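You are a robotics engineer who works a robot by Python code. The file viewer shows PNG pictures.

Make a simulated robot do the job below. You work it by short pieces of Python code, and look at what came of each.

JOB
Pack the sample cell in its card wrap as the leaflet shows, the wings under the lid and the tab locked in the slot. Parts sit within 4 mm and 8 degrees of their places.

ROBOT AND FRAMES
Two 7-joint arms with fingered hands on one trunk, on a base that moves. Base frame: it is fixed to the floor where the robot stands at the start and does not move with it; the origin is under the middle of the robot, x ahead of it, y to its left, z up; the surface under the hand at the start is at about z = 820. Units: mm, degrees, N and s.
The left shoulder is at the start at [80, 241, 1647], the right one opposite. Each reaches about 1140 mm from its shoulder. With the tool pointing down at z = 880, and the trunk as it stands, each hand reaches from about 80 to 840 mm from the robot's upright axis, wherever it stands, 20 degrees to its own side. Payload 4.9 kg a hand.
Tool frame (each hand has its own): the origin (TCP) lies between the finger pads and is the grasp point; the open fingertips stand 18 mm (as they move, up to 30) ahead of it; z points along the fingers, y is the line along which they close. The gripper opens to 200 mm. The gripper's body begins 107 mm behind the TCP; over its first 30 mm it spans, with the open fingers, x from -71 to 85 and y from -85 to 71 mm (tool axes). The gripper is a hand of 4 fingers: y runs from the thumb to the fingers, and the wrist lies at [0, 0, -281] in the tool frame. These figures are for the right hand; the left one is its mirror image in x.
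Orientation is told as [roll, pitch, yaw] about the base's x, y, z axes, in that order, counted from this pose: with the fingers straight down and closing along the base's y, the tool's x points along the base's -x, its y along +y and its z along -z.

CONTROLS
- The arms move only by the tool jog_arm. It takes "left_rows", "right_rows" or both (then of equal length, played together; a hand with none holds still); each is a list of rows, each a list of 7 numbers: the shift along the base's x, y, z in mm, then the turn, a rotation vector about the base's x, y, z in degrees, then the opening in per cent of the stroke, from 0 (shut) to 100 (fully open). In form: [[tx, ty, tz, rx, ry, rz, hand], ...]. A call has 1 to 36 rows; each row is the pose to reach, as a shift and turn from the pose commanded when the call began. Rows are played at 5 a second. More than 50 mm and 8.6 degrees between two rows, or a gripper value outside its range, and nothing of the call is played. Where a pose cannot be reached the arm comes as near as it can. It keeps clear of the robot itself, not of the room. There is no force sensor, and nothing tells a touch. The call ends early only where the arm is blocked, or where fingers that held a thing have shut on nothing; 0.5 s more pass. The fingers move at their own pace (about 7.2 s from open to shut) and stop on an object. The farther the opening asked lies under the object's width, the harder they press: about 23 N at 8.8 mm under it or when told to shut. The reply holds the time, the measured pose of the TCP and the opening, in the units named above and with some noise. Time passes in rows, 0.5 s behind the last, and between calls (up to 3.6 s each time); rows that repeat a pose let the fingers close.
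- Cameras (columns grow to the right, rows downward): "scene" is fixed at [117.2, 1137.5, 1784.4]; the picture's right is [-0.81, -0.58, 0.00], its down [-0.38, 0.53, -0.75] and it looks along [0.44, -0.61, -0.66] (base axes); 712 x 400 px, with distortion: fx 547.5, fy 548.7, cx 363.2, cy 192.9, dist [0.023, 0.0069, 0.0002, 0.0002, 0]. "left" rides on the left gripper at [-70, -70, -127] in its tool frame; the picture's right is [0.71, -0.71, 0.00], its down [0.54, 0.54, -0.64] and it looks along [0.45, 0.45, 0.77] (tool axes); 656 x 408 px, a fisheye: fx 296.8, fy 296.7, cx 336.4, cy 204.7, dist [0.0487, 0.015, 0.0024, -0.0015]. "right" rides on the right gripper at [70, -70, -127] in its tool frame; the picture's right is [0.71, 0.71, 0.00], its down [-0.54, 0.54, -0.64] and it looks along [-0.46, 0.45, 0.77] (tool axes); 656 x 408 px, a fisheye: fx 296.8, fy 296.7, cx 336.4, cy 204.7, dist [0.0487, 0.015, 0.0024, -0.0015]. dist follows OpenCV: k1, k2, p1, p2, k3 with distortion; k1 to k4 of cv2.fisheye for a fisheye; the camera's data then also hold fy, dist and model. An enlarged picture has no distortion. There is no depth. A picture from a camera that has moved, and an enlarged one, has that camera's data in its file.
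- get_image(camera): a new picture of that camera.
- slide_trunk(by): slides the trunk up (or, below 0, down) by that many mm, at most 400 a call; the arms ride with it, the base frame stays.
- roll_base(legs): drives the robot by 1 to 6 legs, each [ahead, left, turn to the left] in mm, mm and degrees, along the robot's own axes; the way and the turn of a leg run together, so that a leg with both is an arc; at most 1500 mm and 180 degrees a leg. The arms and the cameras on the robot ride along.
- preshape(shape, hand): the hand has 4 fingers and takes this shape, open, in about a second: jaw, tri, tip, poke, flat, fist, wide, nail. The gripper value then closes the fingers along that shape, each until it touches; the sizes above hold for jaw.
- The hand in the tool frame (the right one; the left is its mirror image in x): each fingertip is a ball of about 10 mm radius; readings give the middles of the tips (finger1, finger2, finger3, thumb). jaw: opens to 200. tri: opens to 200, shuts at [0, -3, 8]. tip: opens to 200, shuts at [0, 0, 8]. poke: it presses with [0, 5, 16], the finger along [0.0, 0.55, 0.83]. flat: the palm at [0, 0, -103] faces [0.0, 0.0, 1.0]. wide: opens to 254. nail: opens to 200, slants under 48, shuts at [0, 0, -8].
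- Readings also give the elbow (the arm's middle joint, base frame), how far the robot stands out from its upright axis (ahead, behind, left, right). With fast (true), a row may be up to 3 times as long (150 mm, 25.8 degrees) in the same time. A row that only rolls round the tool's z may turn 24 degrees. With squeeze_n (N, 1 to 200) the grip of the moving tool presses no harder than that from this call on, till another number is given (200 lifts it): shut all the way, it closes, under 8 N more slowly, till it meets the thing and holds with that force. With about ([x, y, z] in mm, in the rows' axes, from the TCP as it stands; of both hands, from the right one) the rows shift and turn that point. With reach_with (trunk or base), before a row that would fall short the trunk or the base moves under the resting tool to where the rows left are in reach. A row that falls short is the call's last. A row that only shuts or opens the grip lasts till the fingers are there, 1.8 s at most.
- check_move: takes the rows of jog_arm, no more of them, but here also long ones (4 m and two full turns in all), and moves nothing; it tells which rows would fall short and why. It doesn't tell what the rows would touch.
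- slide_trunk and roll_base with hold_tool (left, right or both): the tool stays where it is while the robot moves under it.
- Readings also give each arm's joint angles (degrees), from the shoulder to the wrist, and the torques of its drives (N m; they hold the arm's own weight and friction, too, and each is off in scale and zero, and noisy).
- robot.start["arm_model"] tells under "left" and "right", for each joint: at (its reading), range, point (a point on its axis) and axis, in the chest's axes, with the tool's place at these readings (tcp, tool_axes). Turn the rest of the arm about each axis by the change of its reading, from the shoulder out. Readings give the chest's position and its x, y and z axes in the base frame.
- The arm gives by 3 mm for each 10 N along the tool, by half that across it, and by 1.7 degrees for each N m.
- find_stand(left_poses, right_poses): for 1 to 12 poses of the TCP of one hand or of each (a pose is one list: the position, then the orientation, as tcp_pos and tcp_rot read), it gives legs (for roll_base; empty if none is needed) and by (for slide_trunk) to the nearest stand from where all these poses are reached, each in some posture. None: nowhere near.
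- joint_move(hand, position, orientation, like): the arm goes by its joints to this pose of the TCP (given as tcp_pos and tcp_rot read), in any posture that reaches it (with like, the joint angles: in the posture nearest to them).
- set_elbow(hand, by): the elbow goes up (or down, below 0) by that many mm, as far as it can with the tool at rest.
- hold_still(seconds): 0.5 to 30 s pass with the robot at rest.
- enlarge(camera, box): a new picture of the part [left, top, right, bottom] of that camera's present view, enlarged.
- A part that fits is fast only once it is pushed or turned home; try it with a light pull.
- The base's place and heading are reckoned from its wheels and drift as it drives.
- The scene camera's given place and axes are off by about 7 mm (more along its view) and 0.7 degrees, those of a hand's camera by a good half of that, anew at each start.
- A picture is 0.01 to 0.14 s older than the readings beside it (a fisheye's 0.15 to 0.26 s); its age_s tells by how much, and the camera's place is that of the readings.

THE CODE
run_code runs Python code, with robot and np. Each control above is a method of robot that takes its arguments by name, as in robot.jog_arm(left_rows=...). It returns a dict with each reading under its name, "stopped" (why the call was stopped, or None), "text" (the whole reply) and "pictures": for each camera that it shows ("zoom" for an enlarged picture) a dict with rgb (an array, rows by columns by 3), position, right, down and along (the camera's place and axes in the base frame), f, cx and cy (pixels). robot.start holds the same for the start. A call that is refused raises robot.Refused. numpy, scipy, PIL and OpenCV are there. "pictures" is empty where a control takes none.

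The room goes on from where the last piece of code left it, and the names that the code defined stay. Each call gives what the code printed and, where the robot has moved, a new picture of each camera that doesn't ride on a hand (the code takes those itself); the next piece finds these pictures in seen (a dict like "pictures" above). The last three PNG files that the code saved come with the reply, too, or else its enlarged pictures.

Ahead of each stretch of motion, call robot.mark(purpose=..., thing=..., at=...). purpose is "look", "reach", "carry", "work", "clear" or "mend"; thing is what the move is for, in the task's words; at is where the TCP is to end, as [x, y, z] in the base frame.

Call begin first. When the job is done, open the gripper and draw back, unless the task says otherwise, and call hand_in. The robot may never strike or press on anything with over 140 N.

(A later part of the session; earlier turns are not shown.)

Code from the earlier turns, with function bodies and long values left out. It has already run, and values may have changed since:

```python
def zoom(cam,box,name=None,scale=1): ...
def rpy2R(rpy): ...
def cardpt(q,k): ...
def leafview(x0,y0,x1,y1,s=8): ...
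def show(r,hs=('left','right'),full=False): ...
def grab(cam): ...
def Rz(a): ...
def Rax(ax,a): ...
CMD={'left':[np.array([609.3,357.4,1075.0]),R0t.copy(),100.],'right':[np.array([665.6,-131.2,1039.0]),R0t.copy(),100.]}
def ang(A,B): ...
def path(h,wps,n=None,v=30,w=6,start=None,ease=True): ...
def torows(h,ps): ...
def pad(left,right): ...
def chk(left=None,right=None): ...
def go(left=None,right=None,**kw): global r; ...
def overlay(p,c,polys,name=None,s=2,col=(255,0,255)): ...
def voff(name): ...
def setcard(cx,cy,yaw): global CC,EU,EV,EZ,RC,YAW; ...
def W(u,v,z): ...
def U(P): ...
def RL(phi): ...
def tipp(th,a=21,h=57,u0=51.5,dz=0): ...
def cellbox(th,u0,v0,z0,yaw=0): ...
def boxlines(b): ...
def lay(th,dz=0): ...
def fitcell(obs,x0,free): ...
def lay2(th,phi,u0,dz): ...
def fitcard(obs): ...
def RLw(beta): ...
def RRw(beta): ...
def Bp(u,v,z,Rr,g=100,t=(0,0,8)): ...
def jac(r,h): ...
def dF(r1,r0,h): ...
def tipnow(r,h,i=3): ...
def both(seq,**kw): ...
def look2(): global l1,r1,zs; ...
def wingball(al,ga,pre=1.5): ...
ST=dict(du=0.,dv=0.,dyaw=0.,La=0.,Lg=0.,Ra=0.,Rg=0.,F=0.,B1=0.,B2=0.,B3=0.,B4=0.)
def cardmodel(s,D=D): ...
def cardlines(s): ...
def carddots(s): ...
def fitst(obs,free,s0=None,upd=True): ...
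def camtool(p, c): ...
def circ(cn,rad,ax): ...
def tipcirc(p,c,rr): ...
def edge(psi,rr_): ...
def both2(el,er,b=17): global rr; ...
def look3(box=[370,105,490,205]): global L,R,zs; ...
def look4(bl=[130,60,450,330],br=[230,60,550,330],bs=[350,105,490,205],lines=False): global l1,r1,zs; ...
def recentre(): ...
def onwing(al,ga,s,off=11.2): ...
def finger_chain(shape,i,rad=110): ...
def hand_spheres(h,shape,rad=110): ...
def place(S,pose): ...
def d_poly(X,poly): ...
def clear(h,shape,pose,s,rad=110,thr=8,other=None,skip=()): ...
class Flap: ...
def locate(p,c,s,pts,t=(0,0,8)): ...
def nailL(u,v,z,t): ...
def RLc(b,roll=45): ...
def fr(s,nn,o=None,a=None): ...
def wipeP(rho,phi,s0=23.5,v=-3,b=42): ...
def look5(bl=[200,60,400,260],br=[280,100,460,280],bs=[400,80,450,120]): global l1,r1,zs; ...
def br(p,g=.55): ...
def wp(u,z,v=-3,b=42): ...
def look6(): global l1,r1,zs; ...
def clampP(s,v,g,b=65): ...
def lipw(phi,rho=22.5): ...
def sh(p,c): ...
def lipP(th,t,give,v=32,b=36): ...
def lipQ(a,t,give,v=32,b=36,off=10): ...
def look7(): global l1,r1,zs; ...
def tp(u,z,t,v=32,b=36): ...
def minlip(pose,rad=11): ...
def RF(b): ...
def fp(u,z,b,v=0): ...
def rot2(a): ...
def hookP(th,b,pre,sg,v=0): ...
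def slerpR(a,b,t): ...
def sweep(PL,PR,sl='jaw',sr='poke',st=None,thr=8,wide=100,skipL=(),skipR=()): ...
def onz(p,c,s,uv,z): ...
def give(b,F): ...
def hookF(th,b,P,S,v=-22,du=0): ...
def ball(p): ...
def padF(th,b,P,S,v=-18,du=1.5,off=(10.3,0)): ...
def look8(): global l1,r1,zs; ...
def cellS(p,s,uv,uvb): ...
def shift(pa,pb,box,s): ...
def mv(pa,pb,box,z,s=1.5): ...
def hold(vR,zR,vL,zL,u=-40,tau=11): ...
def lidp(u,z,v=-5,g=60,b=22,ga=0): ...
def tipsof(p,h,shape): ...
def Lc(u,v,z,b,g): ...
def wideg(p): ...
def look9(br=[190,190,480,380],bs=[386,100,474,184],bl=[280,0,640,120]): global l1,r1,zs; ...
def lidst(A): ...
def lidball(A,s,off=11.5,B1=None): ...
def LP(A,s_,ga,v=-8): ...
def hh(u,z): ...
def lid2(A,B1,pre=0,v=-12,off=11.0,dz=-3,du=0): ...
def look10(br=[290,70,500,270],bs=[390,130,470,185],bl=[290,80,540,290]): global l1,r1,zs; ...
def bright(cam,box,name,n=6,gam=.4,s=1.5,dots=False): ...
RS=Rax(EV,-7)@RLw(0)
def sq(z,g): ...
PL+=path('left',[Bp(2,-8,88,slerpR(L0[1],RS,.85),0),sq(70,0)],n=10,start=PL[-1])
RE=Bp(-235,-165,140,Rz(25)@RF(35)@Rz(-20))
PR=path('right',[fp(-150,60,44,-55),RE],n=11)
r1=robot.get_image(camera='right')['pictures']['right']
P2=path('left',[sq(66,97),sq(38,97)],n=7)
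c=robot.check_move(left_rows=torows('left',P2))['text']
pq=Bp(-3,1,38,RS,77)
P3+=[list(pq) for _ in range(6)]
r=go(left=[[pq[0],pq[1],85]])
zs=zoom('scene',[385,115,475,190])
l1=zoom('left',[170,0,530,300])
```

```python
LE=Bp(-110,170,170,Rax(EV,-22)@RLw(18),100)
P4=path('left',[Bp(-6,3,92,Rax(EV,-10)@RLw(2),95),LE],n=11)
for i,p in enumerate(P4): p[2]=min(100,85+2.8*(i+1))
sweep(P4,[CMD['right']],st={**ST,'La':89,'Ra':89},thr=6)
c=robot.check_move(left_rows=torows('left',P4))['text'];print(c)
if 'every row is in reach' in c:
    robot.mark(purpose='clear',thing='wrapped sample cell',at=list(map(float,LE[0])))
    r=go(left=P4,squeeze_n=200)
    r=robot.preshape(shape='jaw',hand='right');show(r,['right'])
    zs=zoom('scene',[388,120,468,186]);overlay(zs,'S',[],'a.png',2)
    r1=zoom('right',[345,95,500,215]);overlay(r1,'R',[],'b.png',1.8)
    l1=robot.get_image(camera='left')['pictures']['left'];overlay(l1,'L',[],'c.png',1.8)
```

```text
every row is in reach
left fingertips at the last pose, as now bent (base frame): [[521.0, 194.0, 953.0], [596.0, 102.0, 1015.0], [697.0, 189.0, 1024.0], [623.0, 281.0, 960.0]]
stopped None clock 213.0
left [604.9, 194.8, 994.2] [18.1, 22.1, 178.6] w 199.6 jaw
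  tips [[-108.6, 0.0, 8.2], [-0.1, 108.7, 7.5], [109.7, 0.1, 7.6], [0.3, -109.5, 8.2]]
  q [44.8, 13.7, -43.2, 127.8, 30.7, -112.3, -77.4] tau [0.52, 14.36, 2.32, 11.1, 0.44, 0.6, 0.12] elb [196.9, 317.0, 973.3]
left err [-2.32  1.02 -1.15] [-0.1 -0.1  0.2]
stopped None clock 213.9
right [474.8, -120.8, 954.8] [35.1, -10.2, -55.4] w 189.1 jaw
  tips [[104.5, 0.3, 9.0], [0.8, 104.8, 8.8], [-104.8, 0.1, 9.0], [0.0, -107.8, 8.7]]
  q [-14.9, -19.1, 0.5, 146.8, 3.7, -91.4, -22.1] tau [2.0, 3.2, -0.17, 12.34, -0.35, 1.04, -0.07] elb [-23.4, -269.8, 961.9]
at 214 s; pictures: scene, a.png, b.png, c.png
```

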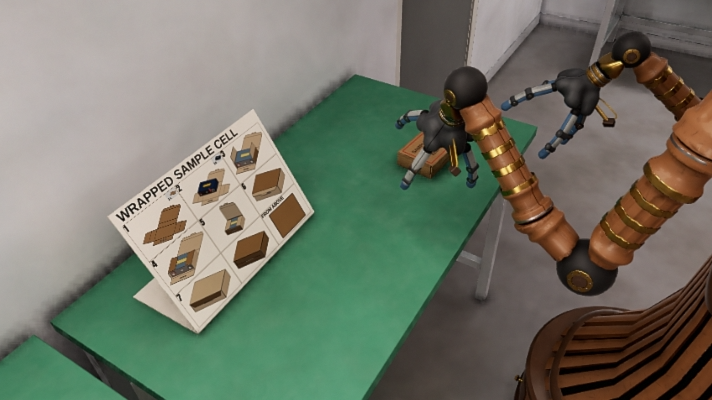

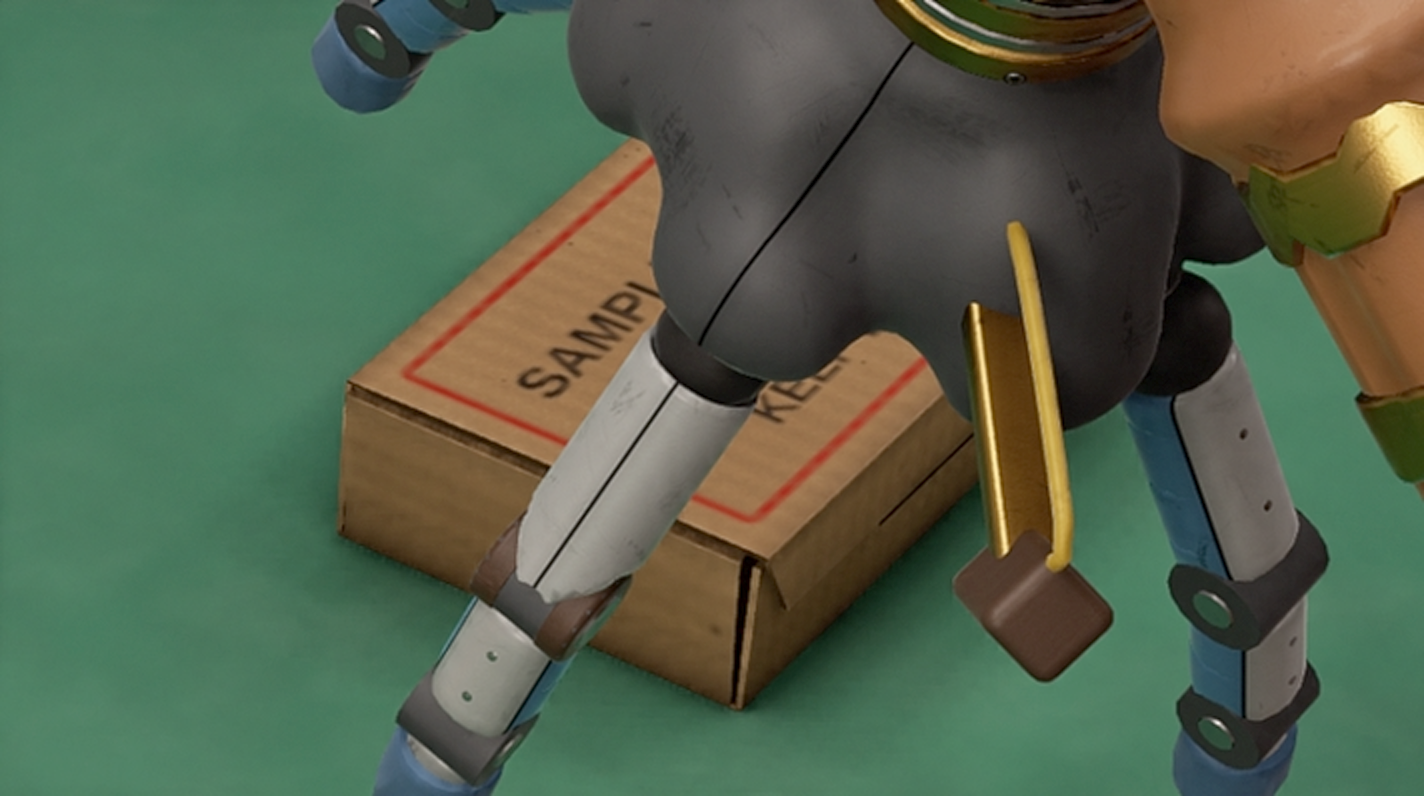

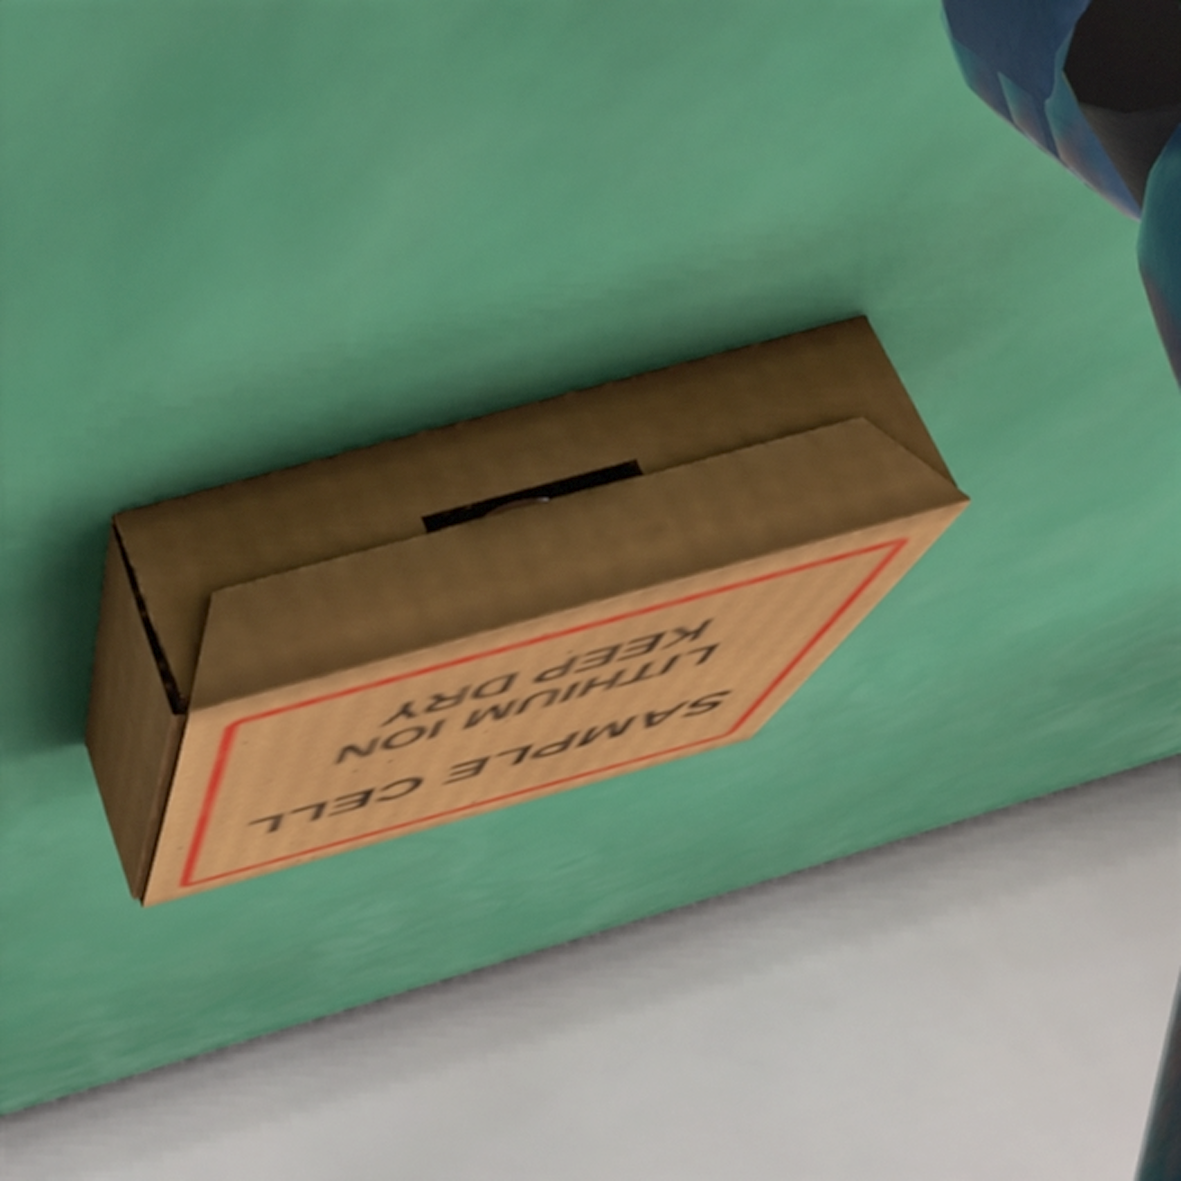

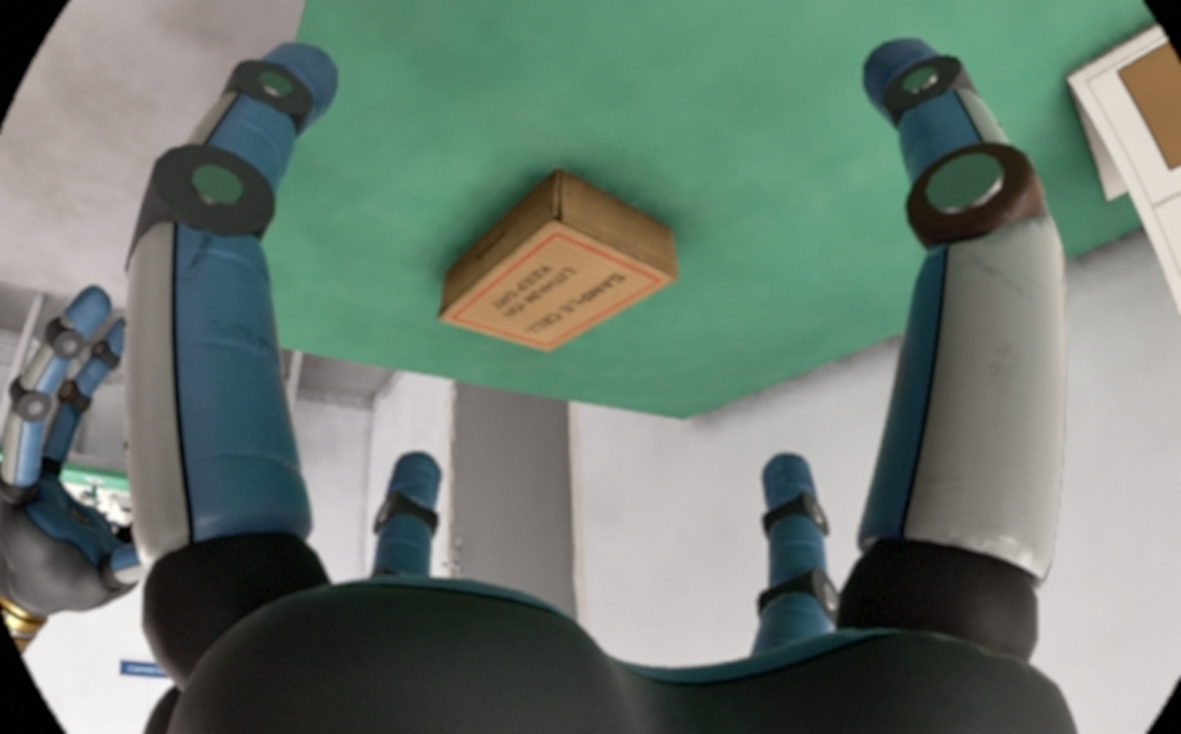

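```python
ST.update(La=89,Ra=89)
o=fitst([(zs,'S',2,{'bkL':(348,382),'lidL':(765,560),'lipL':(787,609),'fL':(757,567),'f0L':(740,708),'Lc_f':(742,561),'Lc_b':(347,392),'k0L':(340,534)}),
(r1,'R',1.8,{'f0R':(114,516),'f0L':(865,316),'lidR':(188,712),'lidL':(969,498),'lipR':(212,592),'lipL':(862,417),'bkR':(144,905),'bkL':(750,737),'Rc_f':(175,713),'Rc_b':(134,896),'bRb':(86,744),'saR':(421,516),'saL':(637,460)})],['du','dv','dyaw','dz','F','La','Ra','B1','B2','B3'])
print('pack centre',W(ST['du'],ST['dv'],0),'yaw',YAW+ST['dyaw'],'moved',np.linalg.norm(W(ST['du'],ST['dv'],0)[:2]-[700.4,-1.9]))
zoom('scene',[105,105,320,338],'a.png',2.6)
zoom('scene',[180,225,275,315],'b.png',1.8)
bright('right',[395,120,445,155],'c.png',n=3,gam=.6,s=1.2);
```

```text
{'du': 1.19, 'dv': 0.33, 'dyaw': 0.26, 'dz': 1.35, 'F': 87.28, 'La': 89.15, 'Ra': 88.77, 'B1': 89.9, 'B2': 89.23, 'B3': 92.19} res [-0.5  0.8 -0.4 -0.5 -0.7  0.4  0.5 -0.3  0.  -0.7  0.1  0.2  0.3  0.2  0.4 -0.4  0.6  0.3  0.1  0.3 -0.4  0.6  1.   0.1 -0.4 -0.3 -0.  -0.6 -1.5 -0.4  0.1 -1.2 -0.
 -0.3 -0.   0.2  0.1 -0.1  0.3  0.8 -0.   0.5] voff [ 0.4  0.   0.1  0.  -0.   0.  -2.5 -0.2 -0.7]
pack centre [716.28  18.45 818.3 ] yaw -1.3799999999999992 moved 25.81487235720162
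at 214 s; pictures: a.png, b.png, c.png
```

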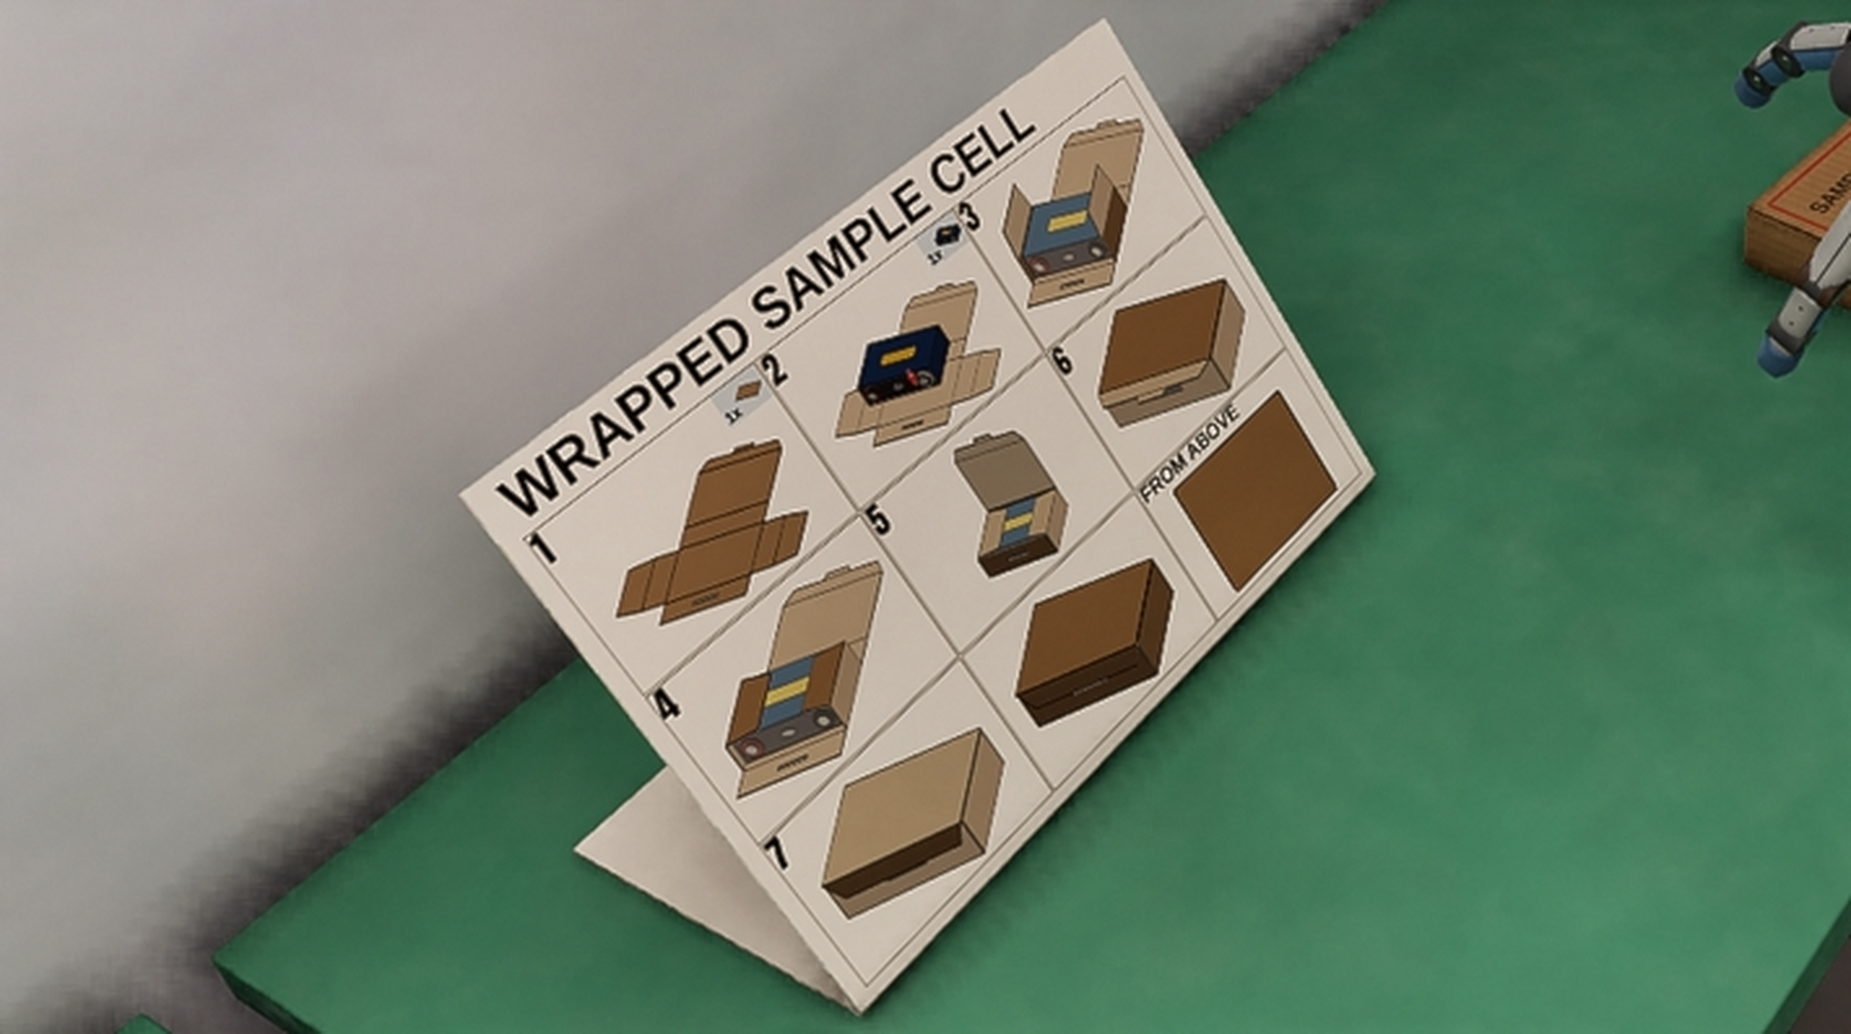

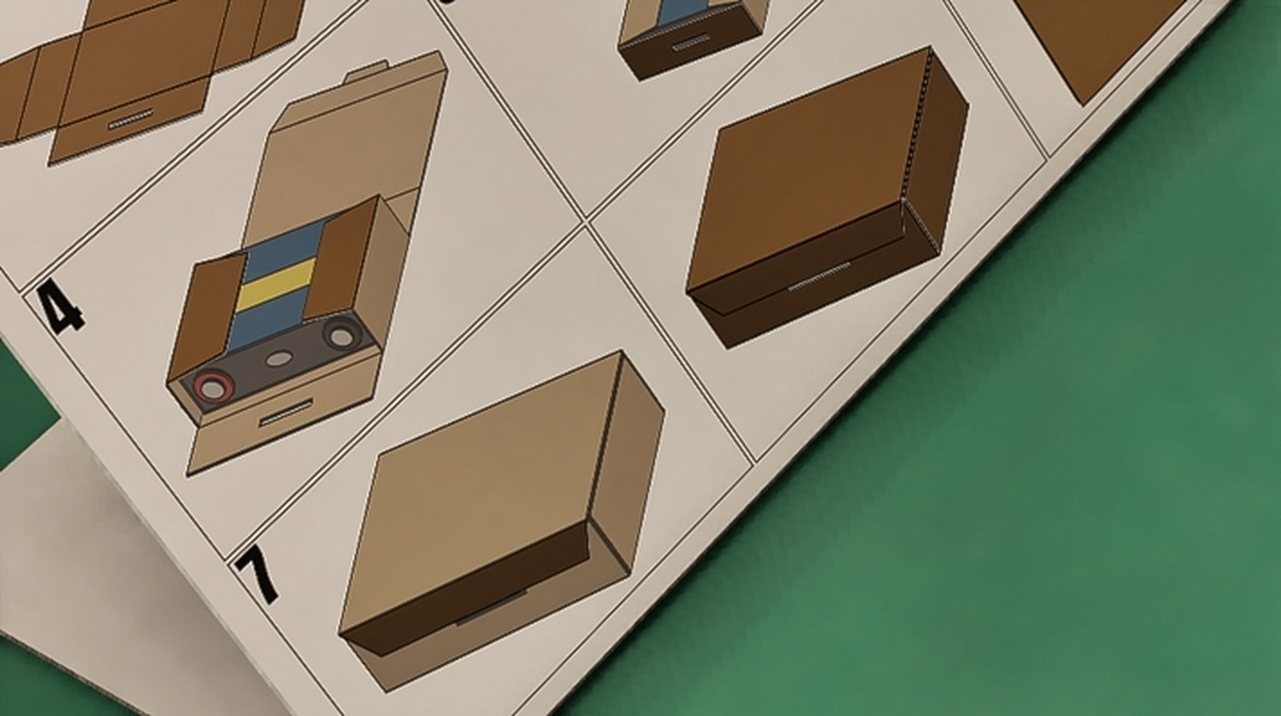

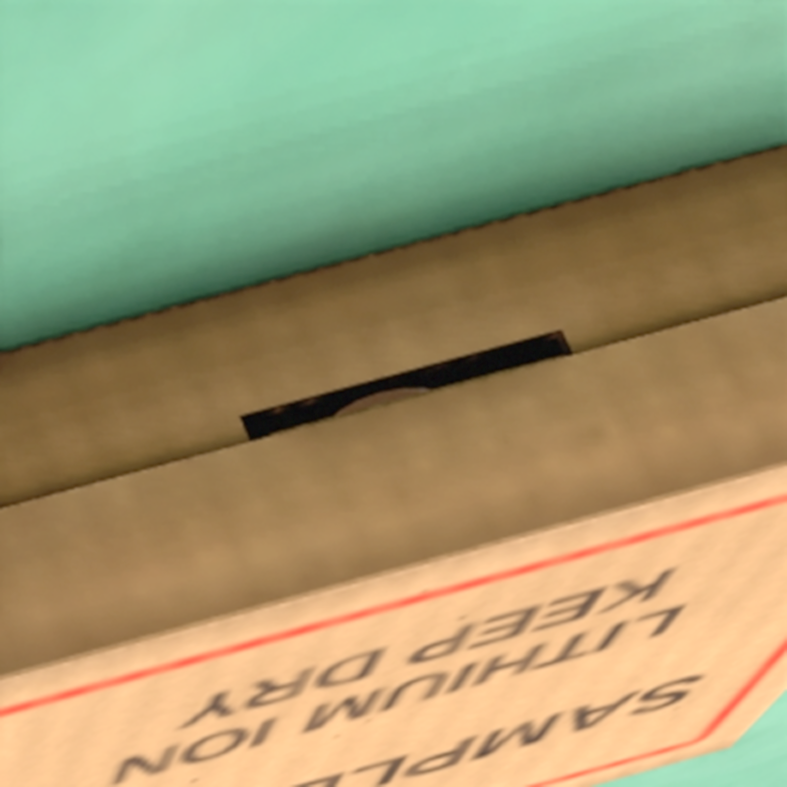

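Request:
hand_in()

```text
Handed in.
```

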